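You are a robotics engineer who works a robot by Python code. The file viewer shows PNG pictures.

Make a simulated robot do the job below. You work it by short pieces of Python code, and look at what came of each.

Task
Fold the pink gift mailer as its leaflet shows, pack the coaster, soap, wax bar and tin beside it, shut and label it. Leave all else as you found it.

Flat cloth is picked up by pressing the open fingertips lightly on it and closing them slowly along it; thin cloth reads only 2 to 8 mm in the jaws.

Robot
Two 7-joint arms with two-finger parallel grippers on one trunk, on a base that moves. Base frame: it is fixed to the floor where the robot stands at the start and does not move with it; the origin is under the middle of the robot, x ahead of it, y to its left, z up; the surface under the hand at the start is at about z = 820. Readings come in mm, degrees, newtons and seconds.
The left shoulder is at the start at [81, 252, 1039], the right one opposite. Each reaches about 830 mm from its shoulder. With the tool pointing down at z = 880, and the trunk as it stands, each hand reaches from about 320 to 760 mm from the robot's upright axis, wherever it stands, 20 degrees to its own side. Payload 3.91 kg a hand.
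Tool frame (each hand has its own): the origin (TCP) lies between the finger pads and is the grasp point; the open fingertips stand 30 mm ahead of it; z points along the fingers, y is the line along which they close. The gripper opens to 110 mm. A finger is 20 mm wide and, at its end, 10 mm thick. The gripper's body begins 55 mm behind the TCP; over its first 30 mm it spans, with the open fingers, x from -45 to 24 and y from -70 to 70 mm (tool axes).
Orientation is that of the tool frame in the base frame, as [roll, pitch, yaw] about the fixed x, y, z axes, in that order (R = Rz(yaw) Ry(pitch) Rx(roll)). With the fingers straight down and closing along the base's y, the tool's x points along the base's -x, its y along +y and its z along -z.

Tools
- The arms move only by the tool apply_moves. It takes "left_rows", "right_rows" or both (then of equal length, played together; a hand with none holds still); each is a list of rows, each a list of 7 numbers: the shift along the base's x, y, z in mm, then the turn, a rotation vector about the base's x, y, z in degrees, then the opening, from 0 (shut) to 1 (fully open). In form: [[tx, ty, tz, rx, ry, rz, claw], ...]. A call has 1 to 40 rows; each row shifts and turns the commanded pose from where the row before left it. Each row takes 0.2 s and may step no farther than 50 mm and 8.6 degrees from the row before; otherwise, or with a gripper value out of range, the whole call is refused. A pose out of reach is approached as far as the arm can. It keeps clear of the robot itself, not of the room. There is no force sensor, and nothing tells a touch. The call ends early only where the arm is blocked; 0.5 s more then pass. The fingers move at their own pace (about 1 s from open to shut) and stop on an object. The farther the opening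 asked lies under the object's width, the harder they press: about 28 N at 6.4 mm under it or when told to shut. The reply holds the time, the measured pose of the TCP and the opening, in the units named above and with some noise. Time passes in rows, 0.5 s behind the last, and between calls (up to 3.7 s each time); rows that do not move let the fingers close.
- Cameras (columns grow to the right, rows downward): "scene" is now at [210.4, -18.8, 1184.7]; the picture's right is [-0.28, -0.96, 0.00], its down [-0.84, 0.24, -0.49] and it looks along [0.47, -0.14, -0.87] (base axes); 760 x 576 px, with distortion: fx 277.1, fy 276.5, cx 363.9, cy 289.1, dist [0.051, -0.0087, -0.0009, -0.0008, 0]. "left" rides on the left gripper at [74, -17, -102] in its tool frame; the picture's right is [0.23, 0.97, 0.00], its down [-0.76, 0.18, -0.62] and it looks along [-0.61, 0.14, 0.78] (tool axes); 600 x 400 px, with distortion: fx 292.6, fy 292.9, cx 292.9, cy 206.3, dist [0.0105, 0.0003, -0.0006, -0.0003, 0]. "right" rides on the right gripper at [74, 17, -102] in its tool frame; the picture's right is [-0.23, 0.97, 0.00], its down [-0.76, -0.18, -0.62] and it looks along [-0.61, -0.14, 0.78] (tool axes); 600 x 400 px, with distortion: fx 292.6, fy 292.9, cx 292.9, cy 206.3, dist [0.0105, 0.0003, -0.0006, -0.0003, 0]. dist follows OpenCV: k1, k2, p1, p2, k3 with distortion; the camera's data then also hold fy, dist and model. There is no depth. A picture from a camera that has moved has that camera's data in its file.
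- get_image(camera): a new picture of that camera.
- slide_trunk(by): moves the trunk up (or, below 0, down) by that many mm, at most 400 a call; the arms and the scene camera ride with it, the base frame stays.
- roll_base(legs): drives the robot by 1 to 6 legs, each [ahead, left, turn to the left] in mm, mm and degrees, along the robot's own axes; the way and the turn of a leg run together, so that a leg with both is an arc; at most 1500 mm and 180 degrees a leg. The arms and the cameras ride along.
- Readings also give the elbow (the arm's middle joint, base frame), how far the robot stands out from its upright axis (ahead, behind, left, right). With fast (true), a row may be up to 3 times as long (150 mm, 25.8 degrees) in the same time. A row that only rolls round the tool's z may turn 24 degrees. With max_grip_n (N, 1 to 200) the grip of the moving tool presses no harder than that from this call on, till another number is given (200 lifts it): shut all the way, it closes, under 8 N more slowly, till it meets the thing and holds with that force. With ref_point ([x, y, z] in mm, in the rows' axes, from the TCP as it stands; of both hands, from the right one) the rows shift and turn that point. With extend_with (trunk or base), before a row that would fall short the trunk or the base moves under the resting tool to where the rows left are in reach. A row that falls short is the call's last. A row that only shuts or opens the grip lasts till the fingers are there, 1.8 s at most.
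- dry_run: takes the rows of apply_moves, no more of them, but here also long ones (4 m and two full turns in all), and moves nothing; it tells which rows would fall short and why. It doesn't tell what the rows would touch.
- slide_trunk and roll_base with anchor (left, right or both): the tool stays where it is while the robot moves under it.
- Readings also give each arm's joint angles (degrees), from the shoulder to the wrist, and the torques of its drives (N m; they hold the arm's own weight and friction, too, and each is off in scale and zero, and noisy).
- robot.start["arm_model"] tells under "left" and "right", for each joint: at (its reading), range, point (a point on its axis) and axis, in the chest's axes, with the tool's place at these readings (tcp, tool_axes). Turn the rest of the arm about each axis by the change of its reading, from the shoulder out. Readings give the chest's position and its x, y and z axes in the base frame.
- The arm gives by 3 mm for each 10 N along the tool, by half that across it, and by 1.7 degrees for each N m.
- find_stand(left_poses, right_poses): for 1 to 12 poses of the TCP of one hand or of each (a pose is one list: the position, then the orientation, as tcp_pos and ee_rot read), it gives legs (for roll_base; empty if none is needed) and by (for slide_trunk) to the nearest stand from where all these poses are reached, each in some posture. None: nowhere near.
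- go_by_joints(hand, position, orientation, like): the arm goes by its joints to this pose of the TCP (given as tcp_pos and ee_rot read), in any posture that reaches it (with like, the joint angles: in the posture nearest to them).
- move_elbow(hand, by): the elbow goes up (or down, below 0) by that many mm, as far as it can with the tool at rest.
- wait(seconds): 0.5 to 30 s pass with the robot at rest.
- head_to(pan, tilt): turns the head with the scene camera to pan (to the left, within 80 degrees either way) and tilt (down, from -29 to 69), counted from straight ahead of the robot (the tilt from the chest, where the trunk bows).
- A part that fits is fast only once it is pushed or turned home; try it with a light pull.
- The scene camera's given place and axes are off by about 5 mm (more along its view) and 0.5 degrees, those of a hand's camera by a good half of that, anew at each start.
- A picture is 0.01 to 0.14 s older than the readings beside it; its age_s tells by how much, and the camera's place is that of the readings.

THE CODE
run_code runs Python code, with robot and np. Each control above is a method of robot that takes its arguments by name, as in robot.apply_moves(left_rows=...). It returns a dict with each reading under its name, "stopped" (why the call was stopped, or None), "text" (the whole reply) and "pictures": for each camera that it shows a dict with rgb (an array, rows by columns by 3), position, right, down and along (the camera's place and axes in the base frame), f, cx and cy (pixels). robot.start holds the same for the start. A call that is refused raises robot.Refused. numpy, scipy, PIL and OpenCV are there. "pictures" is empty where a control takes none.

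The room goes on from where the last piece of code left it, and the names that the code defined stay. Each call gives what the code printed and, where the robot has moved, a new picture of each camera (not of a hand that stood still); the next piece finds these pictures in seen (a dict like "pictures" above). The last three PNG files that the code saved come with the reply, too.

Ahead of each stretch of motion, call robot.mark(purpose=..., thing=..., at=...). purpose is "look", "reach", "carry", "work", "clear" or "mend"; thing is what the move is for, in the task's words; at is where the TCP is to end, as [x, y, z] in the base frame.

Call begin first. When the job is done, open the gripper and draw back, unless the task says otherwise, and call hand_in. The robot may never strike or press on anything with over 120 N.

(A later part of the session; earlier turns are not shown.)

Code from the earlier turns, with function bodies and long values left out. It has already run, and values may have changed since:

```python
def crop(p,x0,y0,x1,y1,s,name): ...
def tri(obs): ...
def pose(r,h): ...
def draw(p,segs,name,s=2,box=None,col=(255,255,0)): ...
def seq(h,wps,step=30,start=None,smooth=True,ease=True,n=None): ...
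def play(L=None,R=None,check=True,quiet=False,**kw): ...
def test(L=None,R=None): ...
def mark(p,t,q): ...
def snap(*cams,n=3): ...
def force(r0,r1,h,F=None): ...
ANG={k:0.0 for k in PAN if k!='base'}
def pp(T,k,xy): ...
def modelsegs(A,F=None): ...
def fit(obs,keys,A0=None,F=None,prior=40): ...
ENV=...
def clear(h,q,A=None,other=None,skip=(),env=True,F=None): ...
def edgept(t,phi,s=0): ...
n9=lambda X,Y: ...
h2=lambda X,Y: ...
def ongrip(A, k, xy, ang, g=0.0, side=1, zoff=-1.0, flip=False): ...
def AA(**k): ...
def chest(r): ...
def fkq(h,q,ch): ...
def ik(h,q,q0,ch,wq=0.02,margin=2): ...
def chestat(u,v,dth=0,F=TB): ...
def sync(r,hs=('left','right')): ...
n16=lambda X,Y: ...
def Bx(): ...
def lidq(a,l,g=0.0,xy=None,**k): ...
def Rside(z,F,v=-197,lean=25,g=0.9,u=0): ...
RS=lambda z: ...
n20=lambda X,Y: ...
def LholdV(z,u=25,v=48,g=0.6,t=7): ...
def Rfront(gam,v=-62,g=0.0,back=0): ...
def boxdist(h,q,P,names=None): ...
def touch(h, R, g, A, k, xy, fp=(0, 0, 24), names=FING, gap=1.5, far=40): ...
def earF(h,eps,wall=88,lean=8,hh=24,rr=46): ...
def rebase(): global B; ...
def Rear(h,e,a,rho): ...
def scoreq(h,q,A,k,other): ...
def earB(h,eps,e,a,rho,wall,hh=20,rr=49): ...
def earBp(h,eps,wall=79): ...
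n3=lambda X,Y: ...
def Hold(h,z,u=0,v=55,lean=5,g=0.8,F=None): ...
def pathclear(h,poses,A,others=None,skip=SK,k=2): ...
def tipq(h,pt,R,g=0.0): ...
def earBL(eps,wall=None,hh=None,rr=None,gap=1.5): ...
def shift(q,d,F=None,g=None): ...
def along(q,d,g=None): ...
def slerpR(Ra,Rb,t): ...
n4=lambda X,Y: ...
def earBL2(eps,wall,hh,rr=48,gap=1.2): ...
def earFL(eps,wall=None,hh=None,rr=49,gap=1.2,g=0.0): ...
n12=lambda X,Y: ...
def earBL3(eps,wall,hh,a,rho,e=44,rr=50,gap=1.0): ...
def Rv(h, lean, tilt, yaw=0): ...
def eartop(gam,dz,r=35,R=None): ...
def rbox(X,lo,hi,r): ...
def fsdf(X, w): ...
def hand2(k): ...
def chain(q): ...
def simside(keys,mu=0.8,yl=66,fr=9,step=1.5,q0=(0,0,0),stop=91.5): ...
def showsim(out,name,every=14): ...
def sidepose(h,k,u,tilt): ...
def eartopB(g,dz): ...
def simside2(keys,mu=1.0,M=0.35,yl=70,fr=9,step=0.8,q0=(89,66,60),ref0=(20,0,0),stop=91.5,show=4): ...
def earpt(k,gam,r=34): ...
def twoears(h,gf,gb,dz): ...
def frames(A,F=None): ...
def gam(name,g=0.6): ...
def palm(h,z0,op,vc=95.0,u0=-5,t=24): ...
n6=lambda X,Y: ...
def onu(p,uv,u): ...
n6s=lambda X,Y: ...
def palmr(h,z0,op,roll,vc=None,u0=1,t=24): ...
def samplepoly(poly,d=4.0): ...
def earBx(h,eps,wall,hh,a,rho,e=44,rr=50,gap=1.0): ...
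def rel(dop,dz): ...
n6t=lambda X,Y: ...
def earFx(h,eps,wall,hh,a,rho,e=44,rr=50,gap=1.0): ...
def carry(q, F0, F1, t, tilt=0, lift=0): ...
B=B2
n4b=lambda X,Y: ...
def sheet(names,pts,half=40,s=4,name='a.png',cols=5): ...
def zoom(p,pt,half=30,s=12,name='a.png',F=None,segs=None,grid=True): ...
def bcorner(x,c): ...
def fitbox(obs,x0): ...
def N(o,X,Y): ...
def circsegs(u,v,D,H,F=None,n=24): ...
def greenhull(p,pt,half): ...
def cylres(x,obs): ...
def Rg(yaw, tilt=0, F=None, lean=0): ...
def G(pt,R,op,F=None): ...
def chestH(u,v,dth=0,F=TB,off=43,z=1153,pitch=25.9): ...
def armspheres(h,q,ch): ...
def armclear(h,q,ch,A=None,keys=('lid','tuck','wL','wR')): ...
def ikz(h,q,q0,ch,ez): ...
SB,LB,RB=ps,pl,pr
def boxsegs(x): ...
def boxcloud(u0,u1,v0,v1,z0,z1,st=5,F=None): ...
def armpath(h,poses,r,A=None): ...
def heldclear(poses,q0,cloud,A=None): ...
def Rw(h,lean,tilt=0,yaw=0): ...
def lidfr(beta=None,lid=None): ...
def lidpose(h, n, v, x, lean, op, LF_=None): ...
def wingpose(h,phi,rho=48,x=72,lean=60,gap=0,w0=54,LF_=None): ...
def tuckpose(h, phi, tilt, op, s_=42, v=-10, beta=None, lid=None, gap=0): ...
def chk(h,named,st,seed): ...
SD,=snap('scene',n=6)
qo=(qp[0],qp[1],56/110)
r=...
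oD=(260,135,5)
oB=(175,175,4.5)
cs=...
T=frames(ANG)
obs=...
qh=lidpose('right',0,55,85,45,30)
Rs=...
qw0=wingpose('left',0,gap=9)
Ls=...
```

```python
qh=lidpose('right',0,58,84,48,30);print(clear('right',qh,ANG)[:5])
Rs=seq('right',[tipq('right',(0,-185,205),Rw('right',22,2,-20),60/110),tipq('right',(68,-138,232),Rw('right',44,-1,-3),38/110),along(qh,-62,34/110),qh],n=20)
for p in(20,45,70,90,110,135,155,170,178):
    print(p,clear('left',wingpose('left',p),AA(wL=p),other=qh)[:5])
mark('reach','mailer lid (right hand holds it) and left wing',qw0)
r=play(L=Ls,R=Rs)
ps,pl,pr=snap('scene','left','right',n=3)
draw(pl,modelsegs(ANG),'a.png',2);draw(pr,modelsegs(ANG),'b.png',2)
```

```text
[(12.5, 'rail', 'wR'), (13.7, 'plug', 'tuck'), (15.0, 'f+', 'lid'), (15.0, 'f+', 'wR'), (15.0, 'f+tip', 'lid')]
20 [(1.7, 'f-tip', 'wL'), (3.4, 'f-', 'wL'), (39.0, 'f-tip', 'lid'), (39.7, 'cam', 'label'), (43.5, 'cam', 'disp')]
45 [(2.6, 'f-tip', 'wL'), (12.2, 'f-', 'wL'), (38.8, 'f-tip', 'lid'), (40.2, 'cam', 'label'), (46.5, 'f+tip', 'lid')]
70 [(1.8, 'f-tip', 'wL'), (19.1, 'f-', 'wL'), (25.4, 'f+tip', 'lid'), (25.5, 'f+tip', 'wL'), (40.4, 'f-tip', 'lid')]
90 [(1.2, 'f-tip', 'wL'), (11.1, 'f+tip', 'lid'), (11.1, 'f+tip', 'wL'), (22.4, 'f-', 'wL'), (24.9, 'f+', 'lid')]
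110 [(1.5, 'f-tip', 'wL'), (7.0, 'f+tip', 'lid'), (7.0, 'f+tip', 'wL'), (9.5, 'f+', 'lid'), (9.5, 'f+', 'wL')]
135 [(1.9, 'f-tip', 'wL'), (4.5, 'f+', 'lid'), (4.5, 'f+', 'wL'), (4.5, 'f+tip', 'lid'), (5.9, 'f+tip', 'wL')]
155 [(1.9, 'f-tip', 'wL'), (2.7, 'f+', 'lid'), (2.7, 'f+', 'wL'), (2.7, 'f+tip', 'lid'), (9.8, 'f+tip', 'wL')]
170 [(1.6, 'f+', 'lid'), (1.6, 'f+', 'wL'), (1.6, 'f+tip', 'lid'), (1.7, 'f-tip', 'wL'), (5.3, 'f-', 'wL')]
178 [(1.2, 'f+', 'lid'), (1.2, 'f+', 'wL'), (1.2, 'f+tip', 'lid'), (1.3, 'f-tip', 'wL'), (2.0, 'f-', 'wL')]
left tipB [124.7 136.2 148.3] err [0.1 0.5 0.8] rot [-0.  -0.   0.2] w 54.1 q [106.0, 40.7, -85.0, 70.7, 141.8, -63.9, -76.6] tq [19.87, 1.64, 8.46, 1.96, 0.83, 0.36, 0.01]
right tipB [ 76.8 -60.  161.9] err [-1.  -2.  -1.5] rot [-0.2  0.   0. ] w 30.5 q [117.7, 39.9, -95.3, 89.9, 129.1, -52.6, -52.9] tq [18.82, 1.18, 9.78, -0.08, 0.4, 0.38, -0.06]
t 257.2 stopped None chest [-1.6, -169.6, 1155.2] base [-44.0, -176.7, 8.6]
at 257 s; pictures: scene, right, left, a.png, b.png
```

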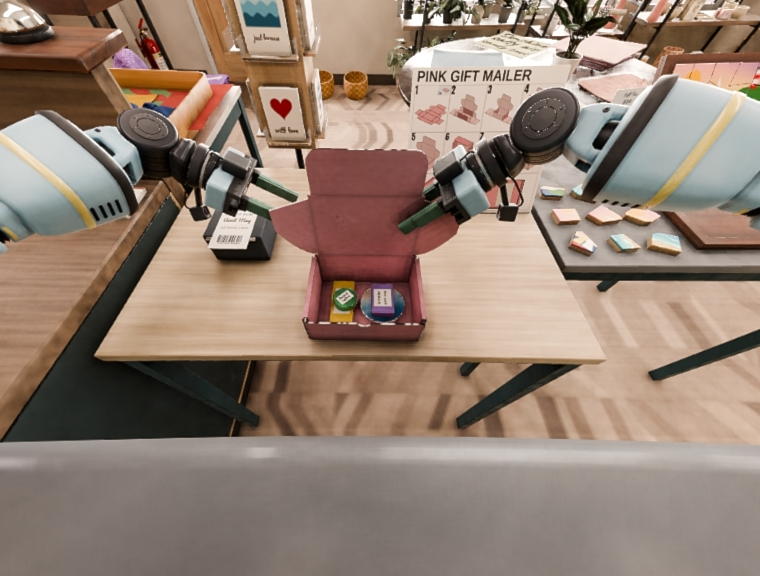

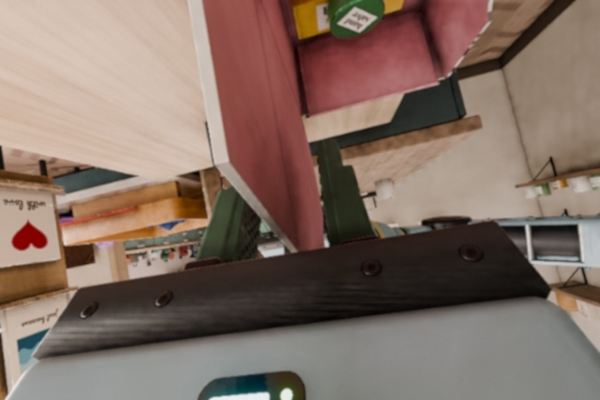

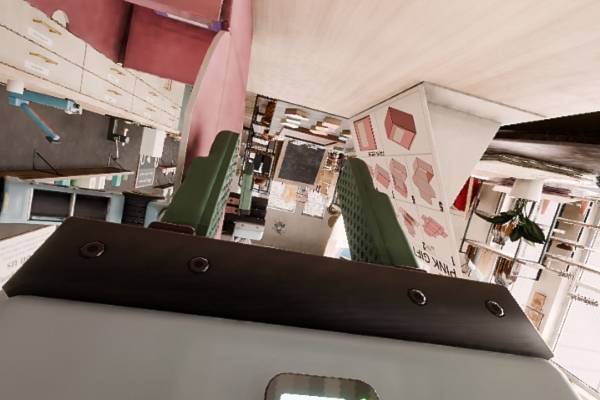

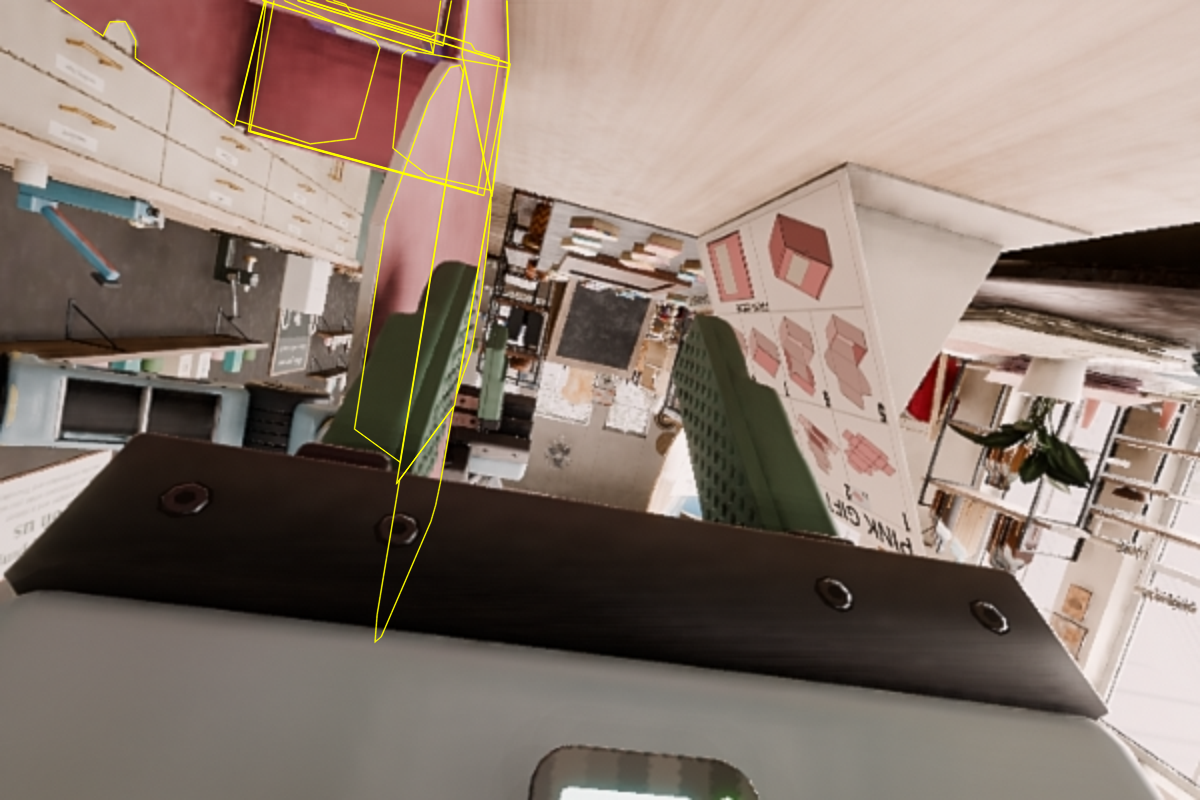

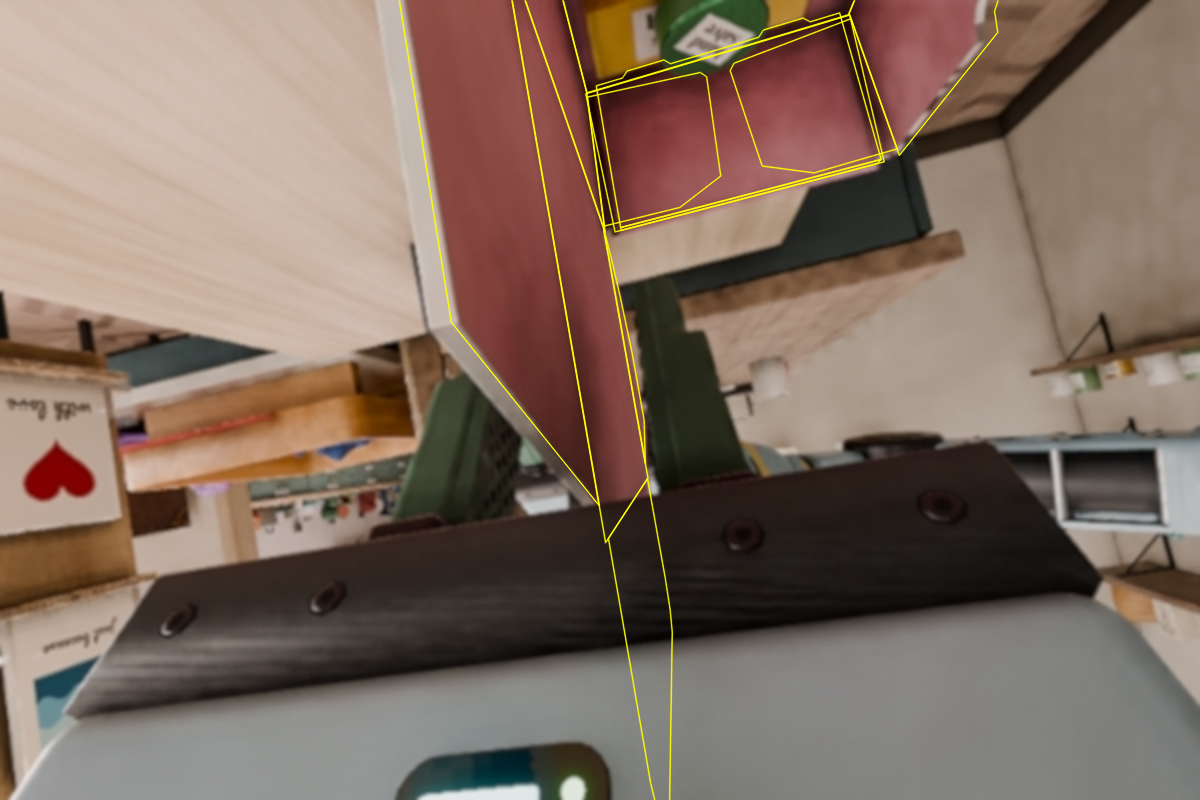

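```python
qhc=(qh[0],qh[1],0.0)
mark('work','mailer lid: left wing folded in',wingpose('left',178))
r=play(R=[qhc],quiet=True);print(r['right_gripper_width']);r0=r
r=play(L=[wingpose('left',p) for p in(0,8,20,34,48,62,76,90,102)])
print(force(r0,r,'left'),force(r0,r,'right'))
ps,pl=snap('scene','left',n=3)
draw(pl,modelsegs(AA(wL=102)),'a.png',2);draw(ps,modelsegs(AA(wL=102)),'b.png',4,(220,130,500,350))
```

```text
2.7
left tipB [ 59.7  89.4 150.3] err [0.6 0.6 0.9] rot [ 0.2 -0.1 -0.2] w 52.3 q [105.5, 46.2, -86.8, 91.8, 136.6, -51.1, -66.5] tq [17.71, -0.62, 9.58, 2.42, 0.9, 0.47, 0.11]
right tipB [ 76.4 -60.2 162.9] err [-1.2 -2.1 -0.5] rot [-0.2  0.1  0.4] w 2.7 q [117.3, 39.8, -95.2, 89.5, 129.4, -53.1, -53.6] tq [19.52, -0.19, 9.47, -0.53, 0.18, 0.95, 0.17]
t 260.3 stopped None chest [-2.2, -170.0, 1157.1] base [-44.0, -176.7, 8.6]
[ 0.1 -4.7 -1.8] [1.9 1.4 0.1]
at 260 s; pictures: scene, right, left, a.png, b.png
```

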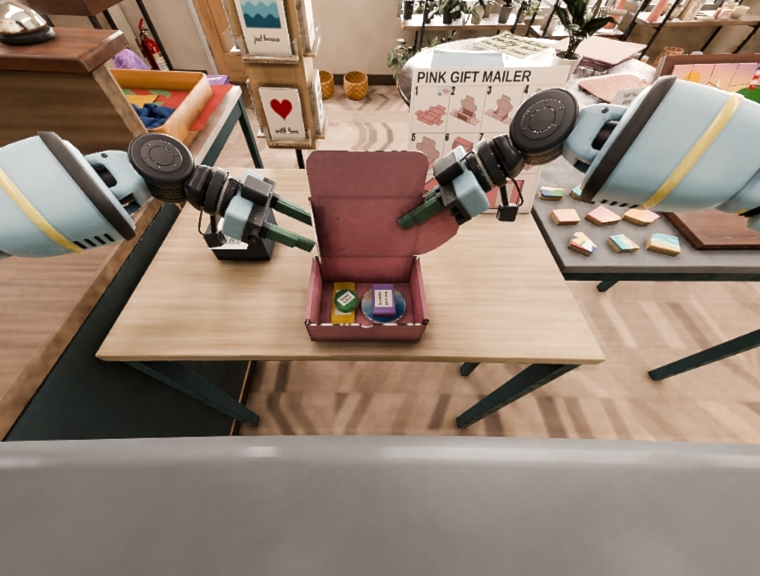

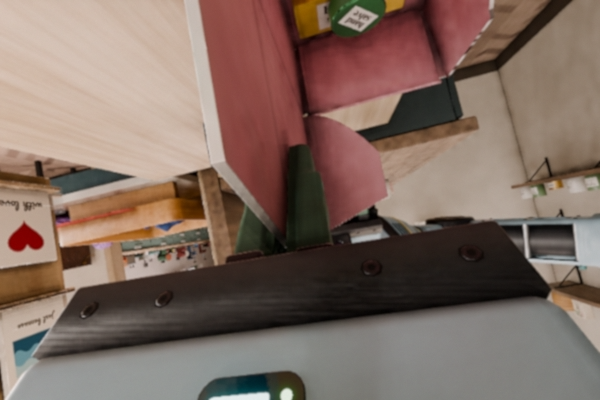

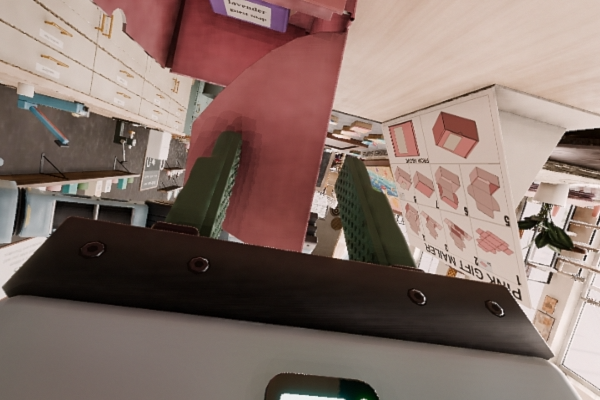

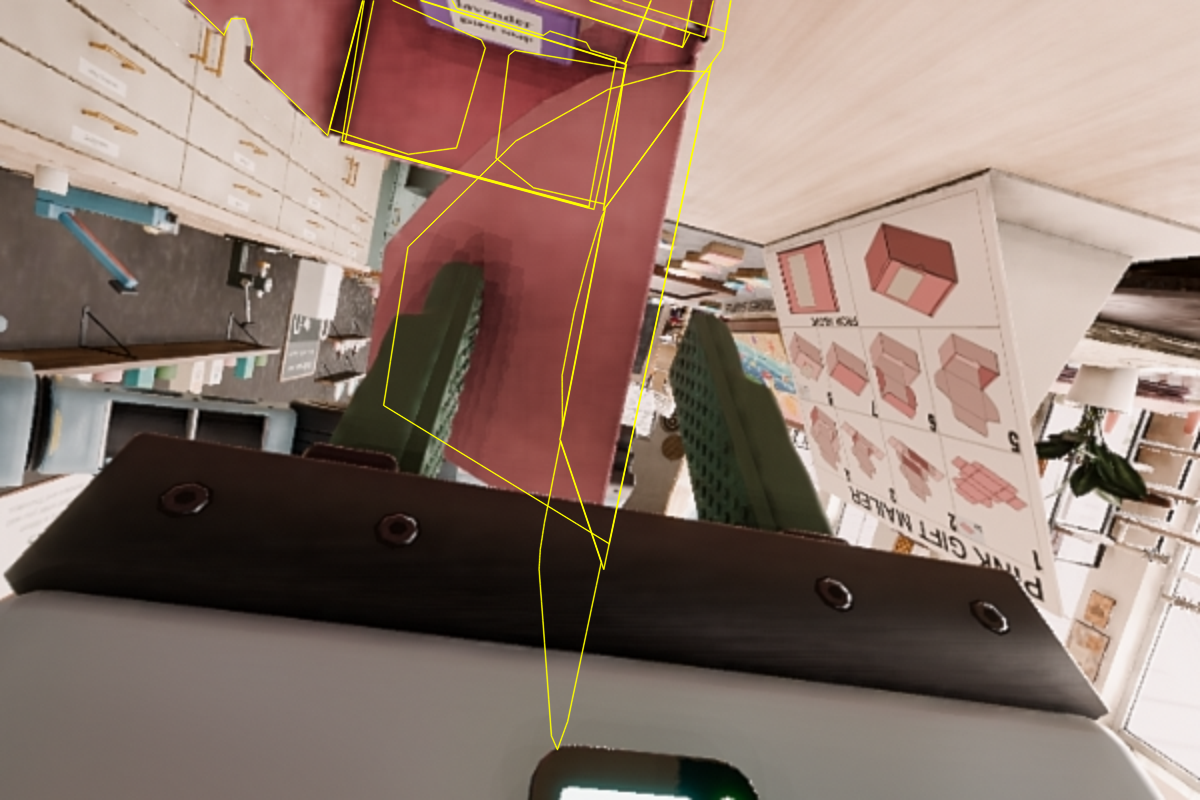

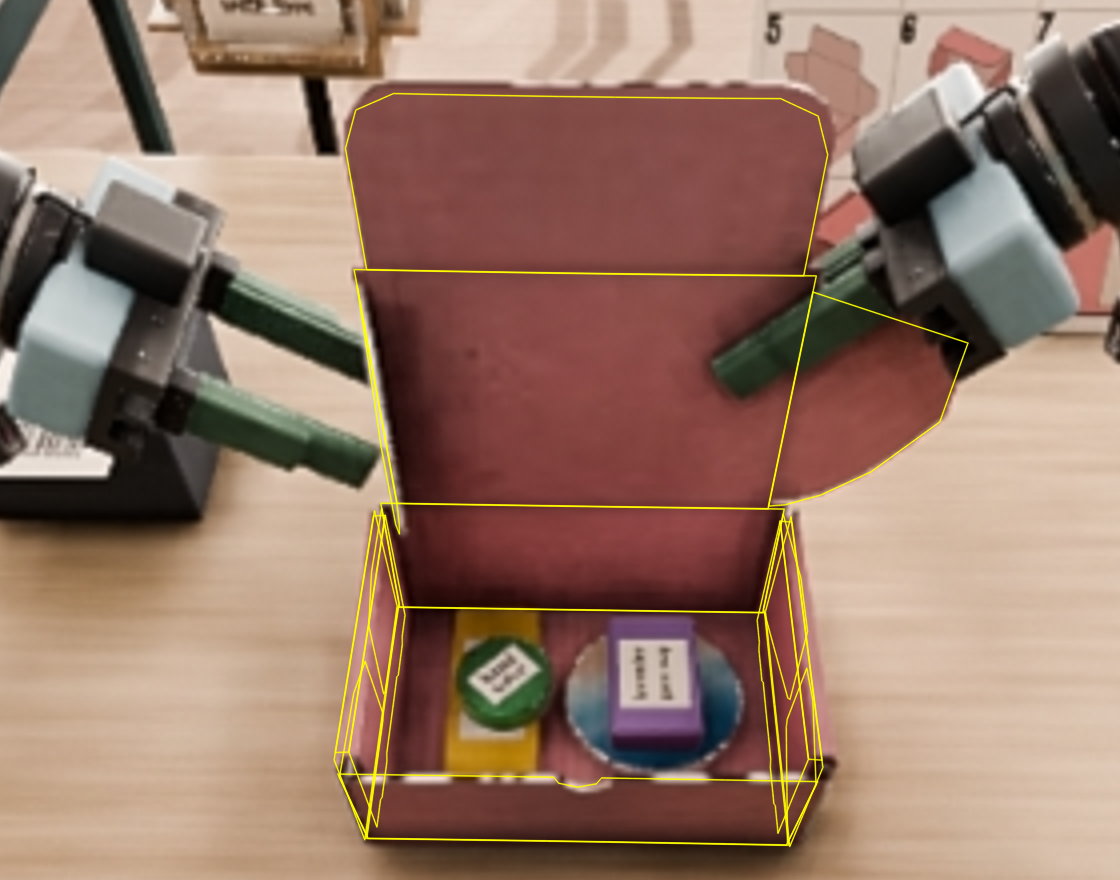

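```python
Ls=[wingpose('left',p) for p in(114,128,142,155,166,174)]
qLc=wingpose('left',178);P,R,_=qLc;qLc=lidpose('left',1.2,39.9,69.5,60,0)
r=play(L=Ls+[qLc,qLc]);print(force(r0,r,'left'),force(r0,r,'right'))
ps,pl=snap('scene','left',n=3)
draw(ps,modelsegs(AA(wL=178)),'b.png',4,(220,130,500,350))
```

```text
left tipB [ 74.4  42.2 151.1] err [-1.5  2.2  2.2] rot [ 0.2  0.2 -0.5] w 8.7 q [106.5, 38.8, -87.8, 87.2, 135.6, -49.2, -64.1] tq [19.33, -4.96, 8.85, 2.47, 0.98, 1.54, 0.4]
right tipB [ 78.6 -62.6 163. ] err [ 0.9 -4.5 -0.4] rot [-0.1  0.1 -0. ] w 2.7 q [117.1, 40.1, -95.3, 89.4, 129.3, -52.9, -53.5] tq [18.42, -3.7, 11.47, 2.69, 1.61, 1.08, -0.1]
t 262.1 stopped None chest [-1.7, -168.6, 1157.5] base [-44.0, -176.7, 8.6]
[  4.4 -13.6  -3.3] [-2.2  8.5  1.7]
at 262 s; pictures: scene, left, b.png
```

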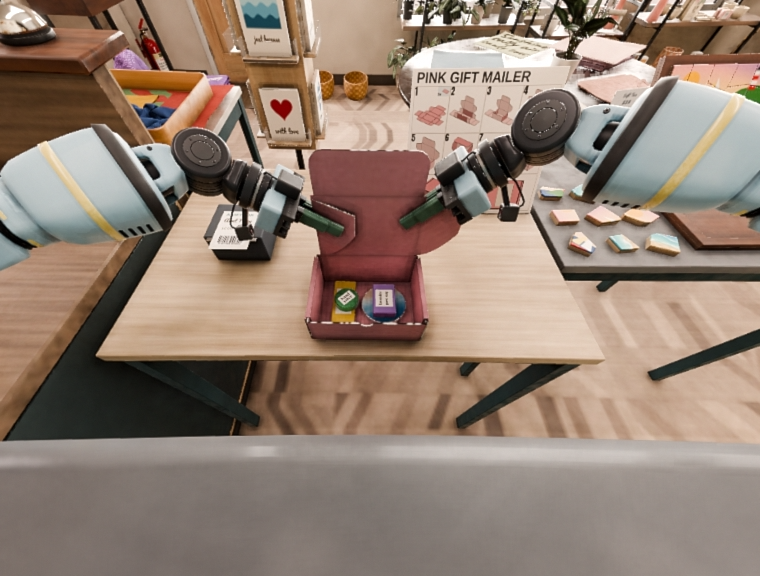

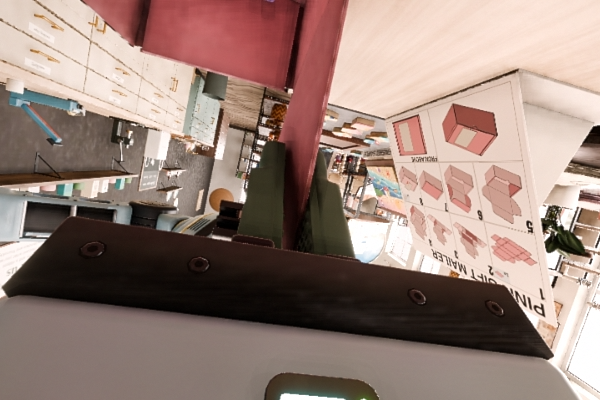

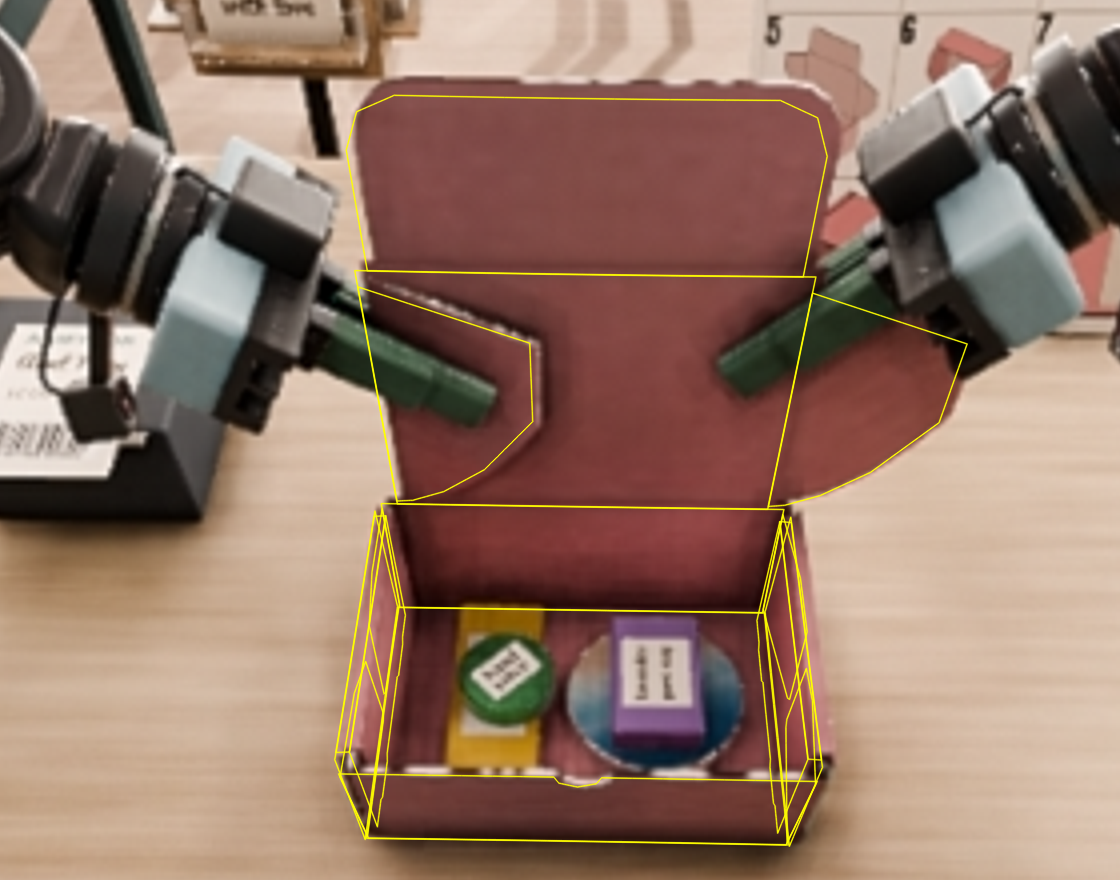

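```python
ANG.update(dv=-4.5,wL=172);rebase()
qho=(qh[0],qh[1],30/110);qw0=wingpose('right',0,gap=9)
Rs=[qho,qho]+seq('right',[along(qho,-45,32/110),along(qho,-82,36/110),tipq('right',(122,-138,208),Rw('right',54,-2),50/110),shift(qw0,(2,-2,22)),qw0],start=qho,n=12)
pathclear('right',Rs,ANG,others=[qLc],skip=())
mark('reach','mailer lid: right wing',qw0)
qLh=shift(qLc,(0,1.5,0))
r=play(R=Rs,L=[qLh])
ps,pl,pr=snap('scene','left','right',n=3)
draw(pr,modelsegs(ANG),'a.png',2);draw(ps,modelsegs(ANG),'b.png',4,(220,130,500,350))
```

```text
B [ 7.1 -8.   0. ] -0.9
0 [ 78. -53. 163.] 0.27 [(9.2, 'plug', 'tuck'), (10.9, 'rail', 'wR')]
1 [ 78. -53. 163.] 0.27 [(9.2, 'plug', 'tuck'), (10.9, 'rail', 'wR')]
2 [ 78. -59. 168.] 0.28 [(14.8, 'plug', 'tuck'), (15.1, 'f+', 'lid')]
3 [ 78. -69. 178.] 0.28 [(15.5, 'f+', 'lid'), (15.5, 'f+', 'wR')]
4 [ 79. -84. 191.] 0.29 [(15.9, 'f+', 'wR'), (15.9, 'f+tip', 'lid')]
5 [ 79. -99. 206.] 0.31 [(16.3, 'f-tip', 'lid'), (16.3, 'f-tip', 'wR')]
6 [  79. -113.  218.] 0.32 [(22.5, 'f-tip', 'wR'), (23.0, 'f+tip', 'wR')]
7 [  90. -124.  217.] 0.37 [(19.8, 'f+tip', 'wR'), (29.9, 'f+tip', 'lid')]
8 [ 112. -134.  213.] 0.42 [(17.1, 'f+tip', 'wR'), (37.3, 'f+tip', 'lid')]
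9 [ 123. -138.  206.] 0.46 [(14.6, 'f+tip', 'wR'), (32.0, 'f+', 'wR')]
10 [ 125. -138.  189.] 0.47 [(10.7, 'f+tip', 'wR'), (15.4, 'f+', 'wR')]
11 [ 127. -138.  169.] 0.49 [(5.5, 'f+', 'wR'), (11.5, 'f+tip', 'wR')]
12 [ 126. -137.  154.] 0.49 [(5.0, 'f+', 'wR'), (11.0, 'f+tip', 'wR')]
13 [ 125. -136.  147.] 0.49 [(4.2, 'f+', 'wR'), (10.2, 'f+tip', 'wR')]
left tipB [ 75.1  46.4 151. ] err [-1.1  0.5  2. ] rot [0.  0.1 0. ] w 8.6 q [106.6, 39.0, -87.7, 87.5, 135.5, -48.7, -63.8] tq [16.88, -1.27, 8.31, 1.79, 0.52, 0.32, 0.06]
right tipB [ 122.5 -139.8  149.5] err [-1.8 -4.1  2. ] rot [0.1 0.1 0.5] w 53.5 q [106.1, 44.1, -85.9, 72.9, 142.9, -63.4, -77.1] tq [16.64, -1.32, 7.85, 2.55, 0.5, 0.51, -0.13]
t 265.4 stopped None chest [-2.6, -170.0, 1156.3] base [-43.9, -176.7, 8.6]
at 265 s; pictures: scene, right, a.png, b.png
```

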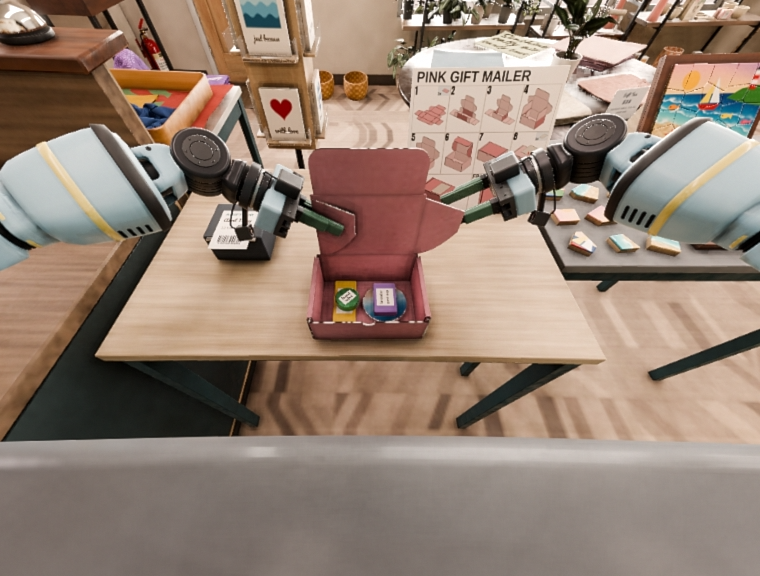

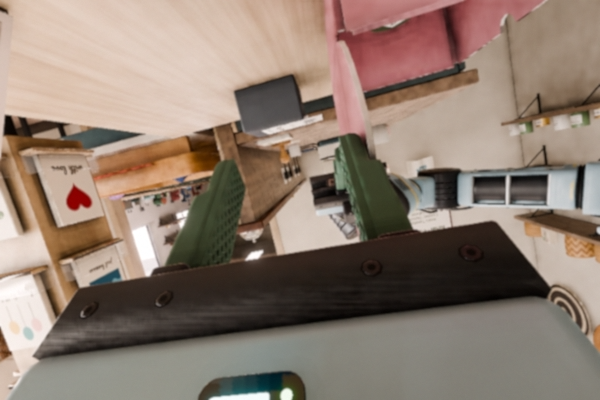

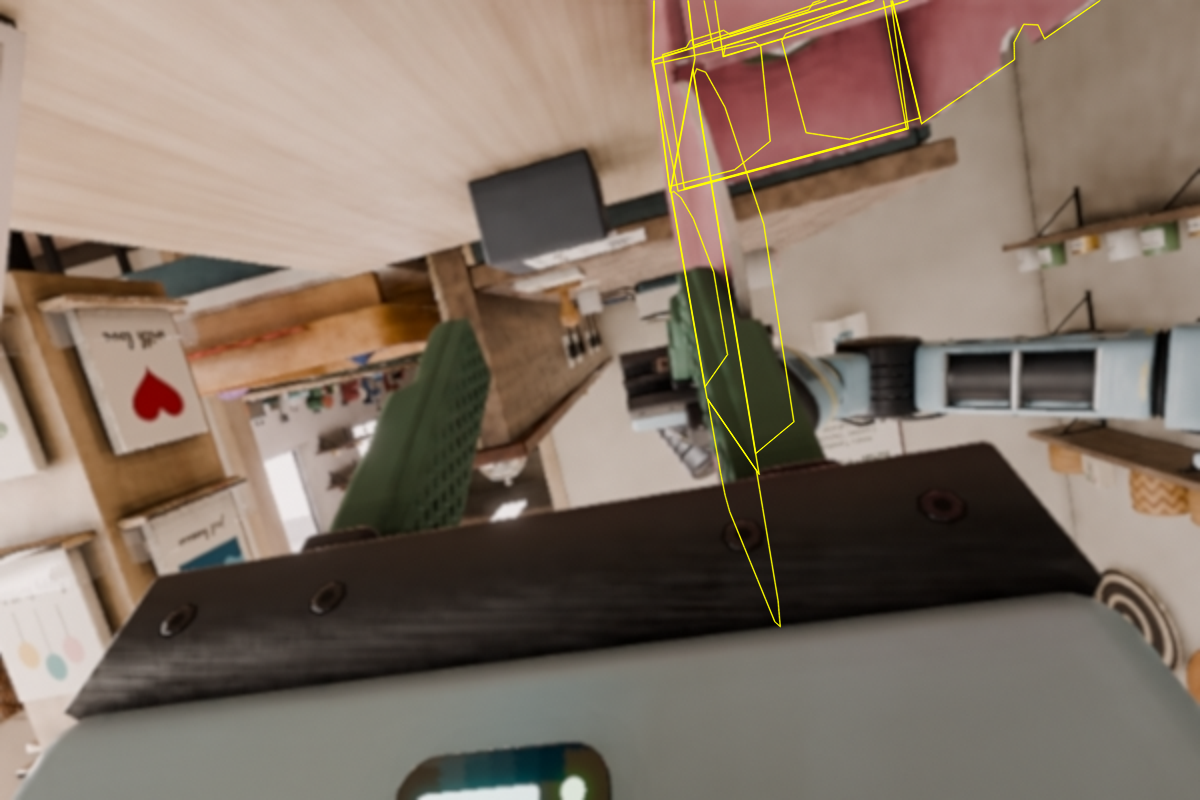

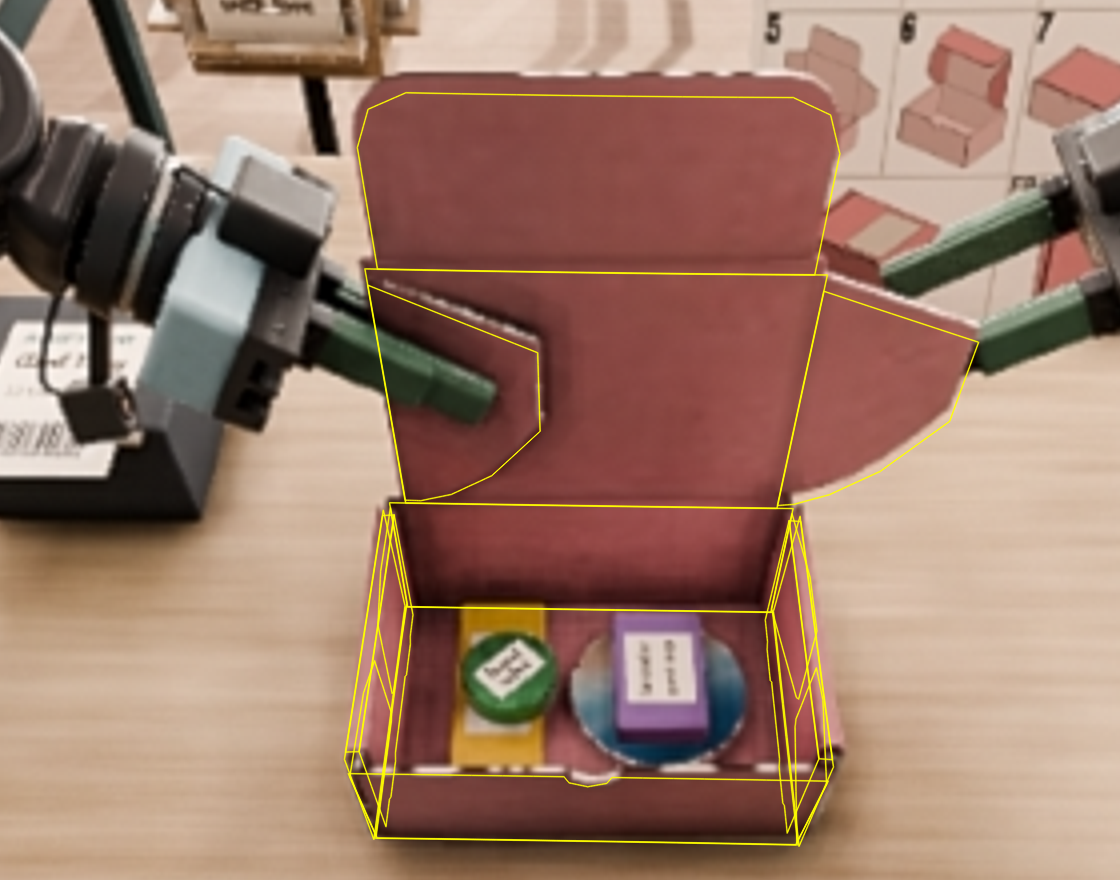

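```python
crop(ps,280,135,495,350,5,'a.png');gam('a.png',0.7)
```

```text
at 265 s; pictures: a.png
```

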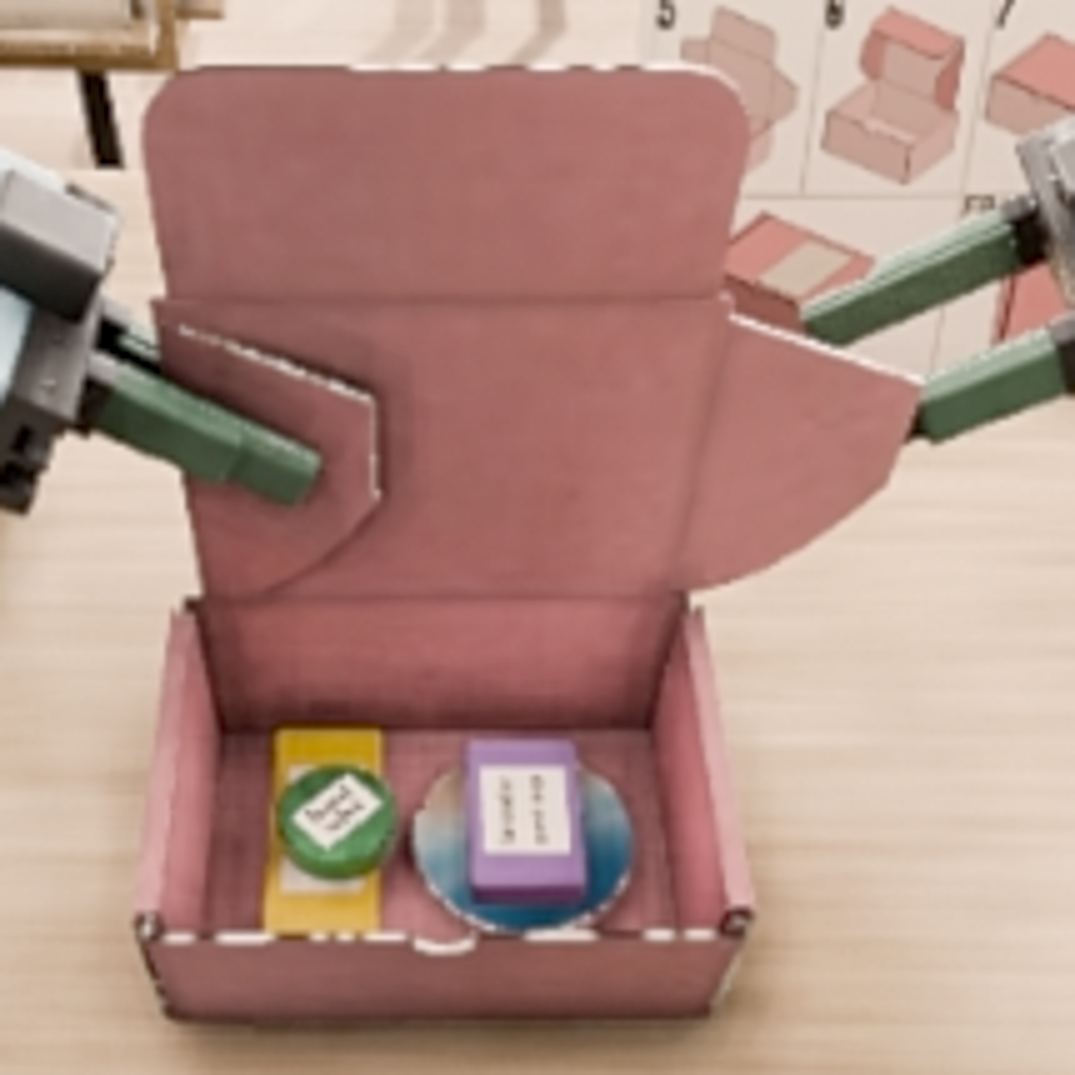

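```python
o=(280,135,5)
obs=[(ps,'wR',(69,101),N(o,921,385)),(ps,'lid',(133,92),N(o,150,299)),(ps,'lid',(133,-92),N(o,733,295)),(ps,'wR',(69,57.5),N(o,887,485)),(ps,'front',(78.5,-97.5),N(o,156,938)),(ps,'front',(78.5,97.5),N(o,730,934)),
(ps,'base',(68,94.5),N(o,222,729)),(ps,'base',(68,-94.5),N(o,651,728)),(ps,'back',(78.5,100),N(o,186,597)),(ps,'back',(78.5,-100),N(o,689,594))]
A1=fit(obs,['du','dv','dth','back','lid','front','dz'],AA(dz=4))
ANG.update(du=A1['du'],dv=A1['dv'],dth=A1['dth']);rebase()
print('left tip in B',B.l(pose(r,'left')[0]+pose(r,'left')[1]@[0,0,30]))
r0=r
mark('work','mailer lid: right wing folded in',wingpose('right',172))
r=play(R=[wingpose('right',p) for p in(4,12,24,36,48,62,76,90,102)])
print(force(r0,r,'left'),force(r0,r,'right'))
ps,pr=snap('scene','right',n=3)
draw(pr,modelsegs(AA(wR=102)),'a.png',2);draw(ps,modelsegs(AA(wR=102)),'b.png',4,(220,130,500,350))
```

```text
{'du': 3.7, 'dv': -1.4, 'dth': 1.2, 'back': 86.4, 'lid': 1.3, 'front': 83.9, 'dz': 2.8} res [[-0.1, -0.6], [0.8, 0.1], [-0.1, 0.9], [-0.4, -0.5], [-1.1, -0.3], [1.2, 0.1], [-0.2, -0.1], [-0.1, -0.0], [-0.2, -0.0], [0.3, 0.5]]
B [10.8 -9.4  0. ] 0.3
left tip in B [ 72.35824664  46.29604746 150.9877555 ]
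left tipB [ 71.6  47.1 151.6] err [-1.5  1.3  2.6] rot [-0.1  0.3 -0.5] w 8.7 q [106.5, 38.8, -87.6, 87.2, 135.7, -49.0, -64.1] tq [17.11, 0.07, 8.12, 1.79, 0.35, 0.53, 0.13]
right tipB [ 58.9 -91.6 151.4] err [-0.3 -2.7  2. ] rot [-0.2 -0.  -0.1] w 52.0 q [106.3, 48.4, -87.9, 91.7, 138.3, -51.6, -68.2] tq [17.1, 1.32, 9.69, 1.06, 0.68, 0.49, -0.08]
t 267.8 stopped None chest [-2.6, -169.7, 1156.7] base [-44.0, -176.7, 8.6]
[0.6 1.4 0.2] [ 0.  -5.3  3.1]
at 268 s; pictures: scene, right, a.png, b.png
```

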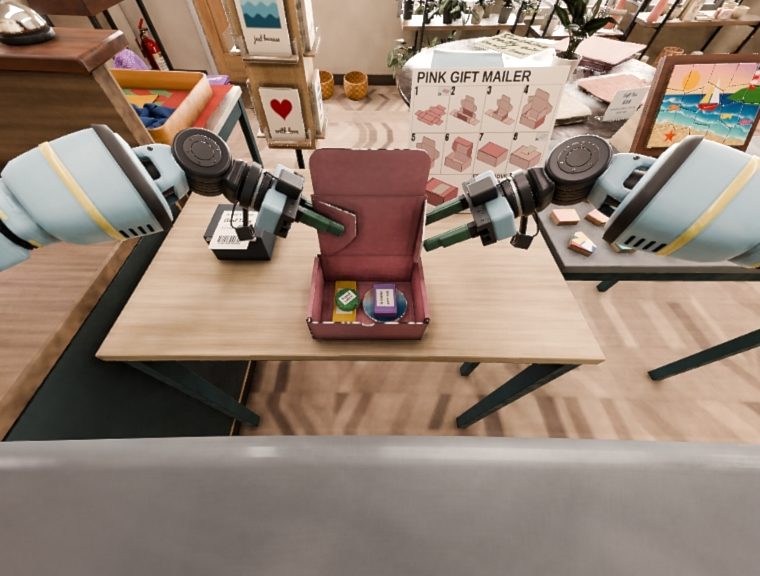

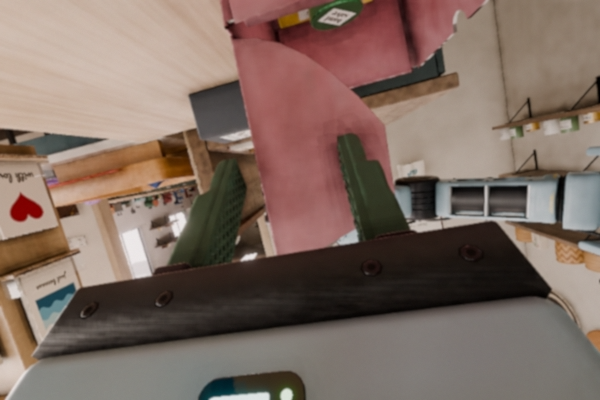

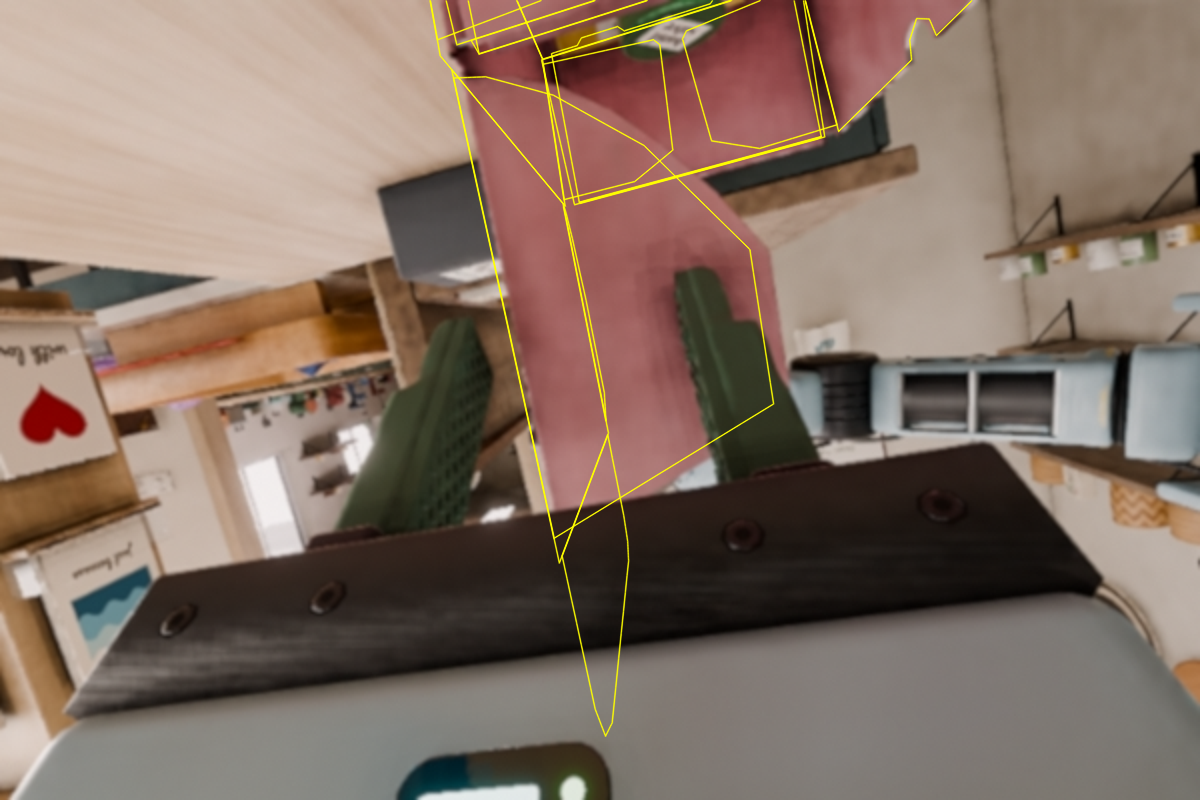

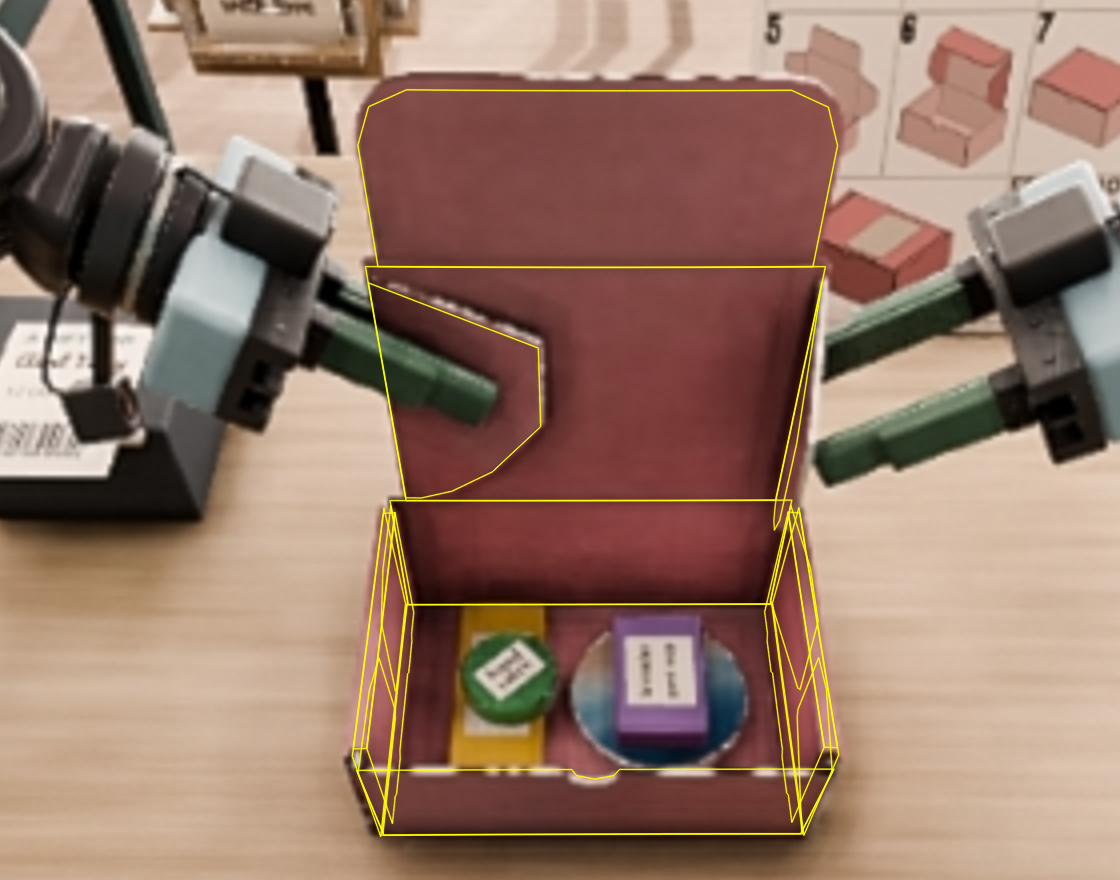

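```python
LFr=lidfr(85.7,3.0)
Rs=[wingpose('right',p,rho=rh,LF_=LFr) for p,rh in((114,48),(128,47.5),(142,47),(155,46),(166,45.5),(172,45))]
qRc=lidpose('right',3.0,43,69.5,60,0,LFr)
r=play(R=Rs+[qRc,qRc]);print(force(r0,r,'left'),force(r0,r,'right'))
ps,=snap('scene',n=3)
draw(ps,modelsegs(AA(wR=172)),'b.png',4,(220,130,500,350))
```

```text
left tipB [ 71.6  47.4 151.4] err [-1.6  1.6  2.4] rot [-0.1  0.2 -0.4] w 8.6 q [106.5, 38.9, -87.6, 87.2, 135.7, -49.1, -64.2] tq [18.08, -1.45, 8.22, 3.03, 0.55, 0.66, 0.23]
right tipB [ 72.7 -46.8 150.3] err [-0.8 -3.8  1.4] rot [-0.2  0.2  0.4] w 8.2 q [108.0, 41.3, -89.8, 87.9, 138.2, -49.0, -66.5] tq [17.3, -1.47, 9.62, 0.76, 0.68, 1.02, -0.08]
t 269.5 stopped None chest [-2.7, -169.9, 1156.2] base [-44.0, -176.7, 8.6]
[ 0.  -1.3  1. ] [2.9 0.3 1.5]
at 270 s; pictures: scene, right, b.png
```

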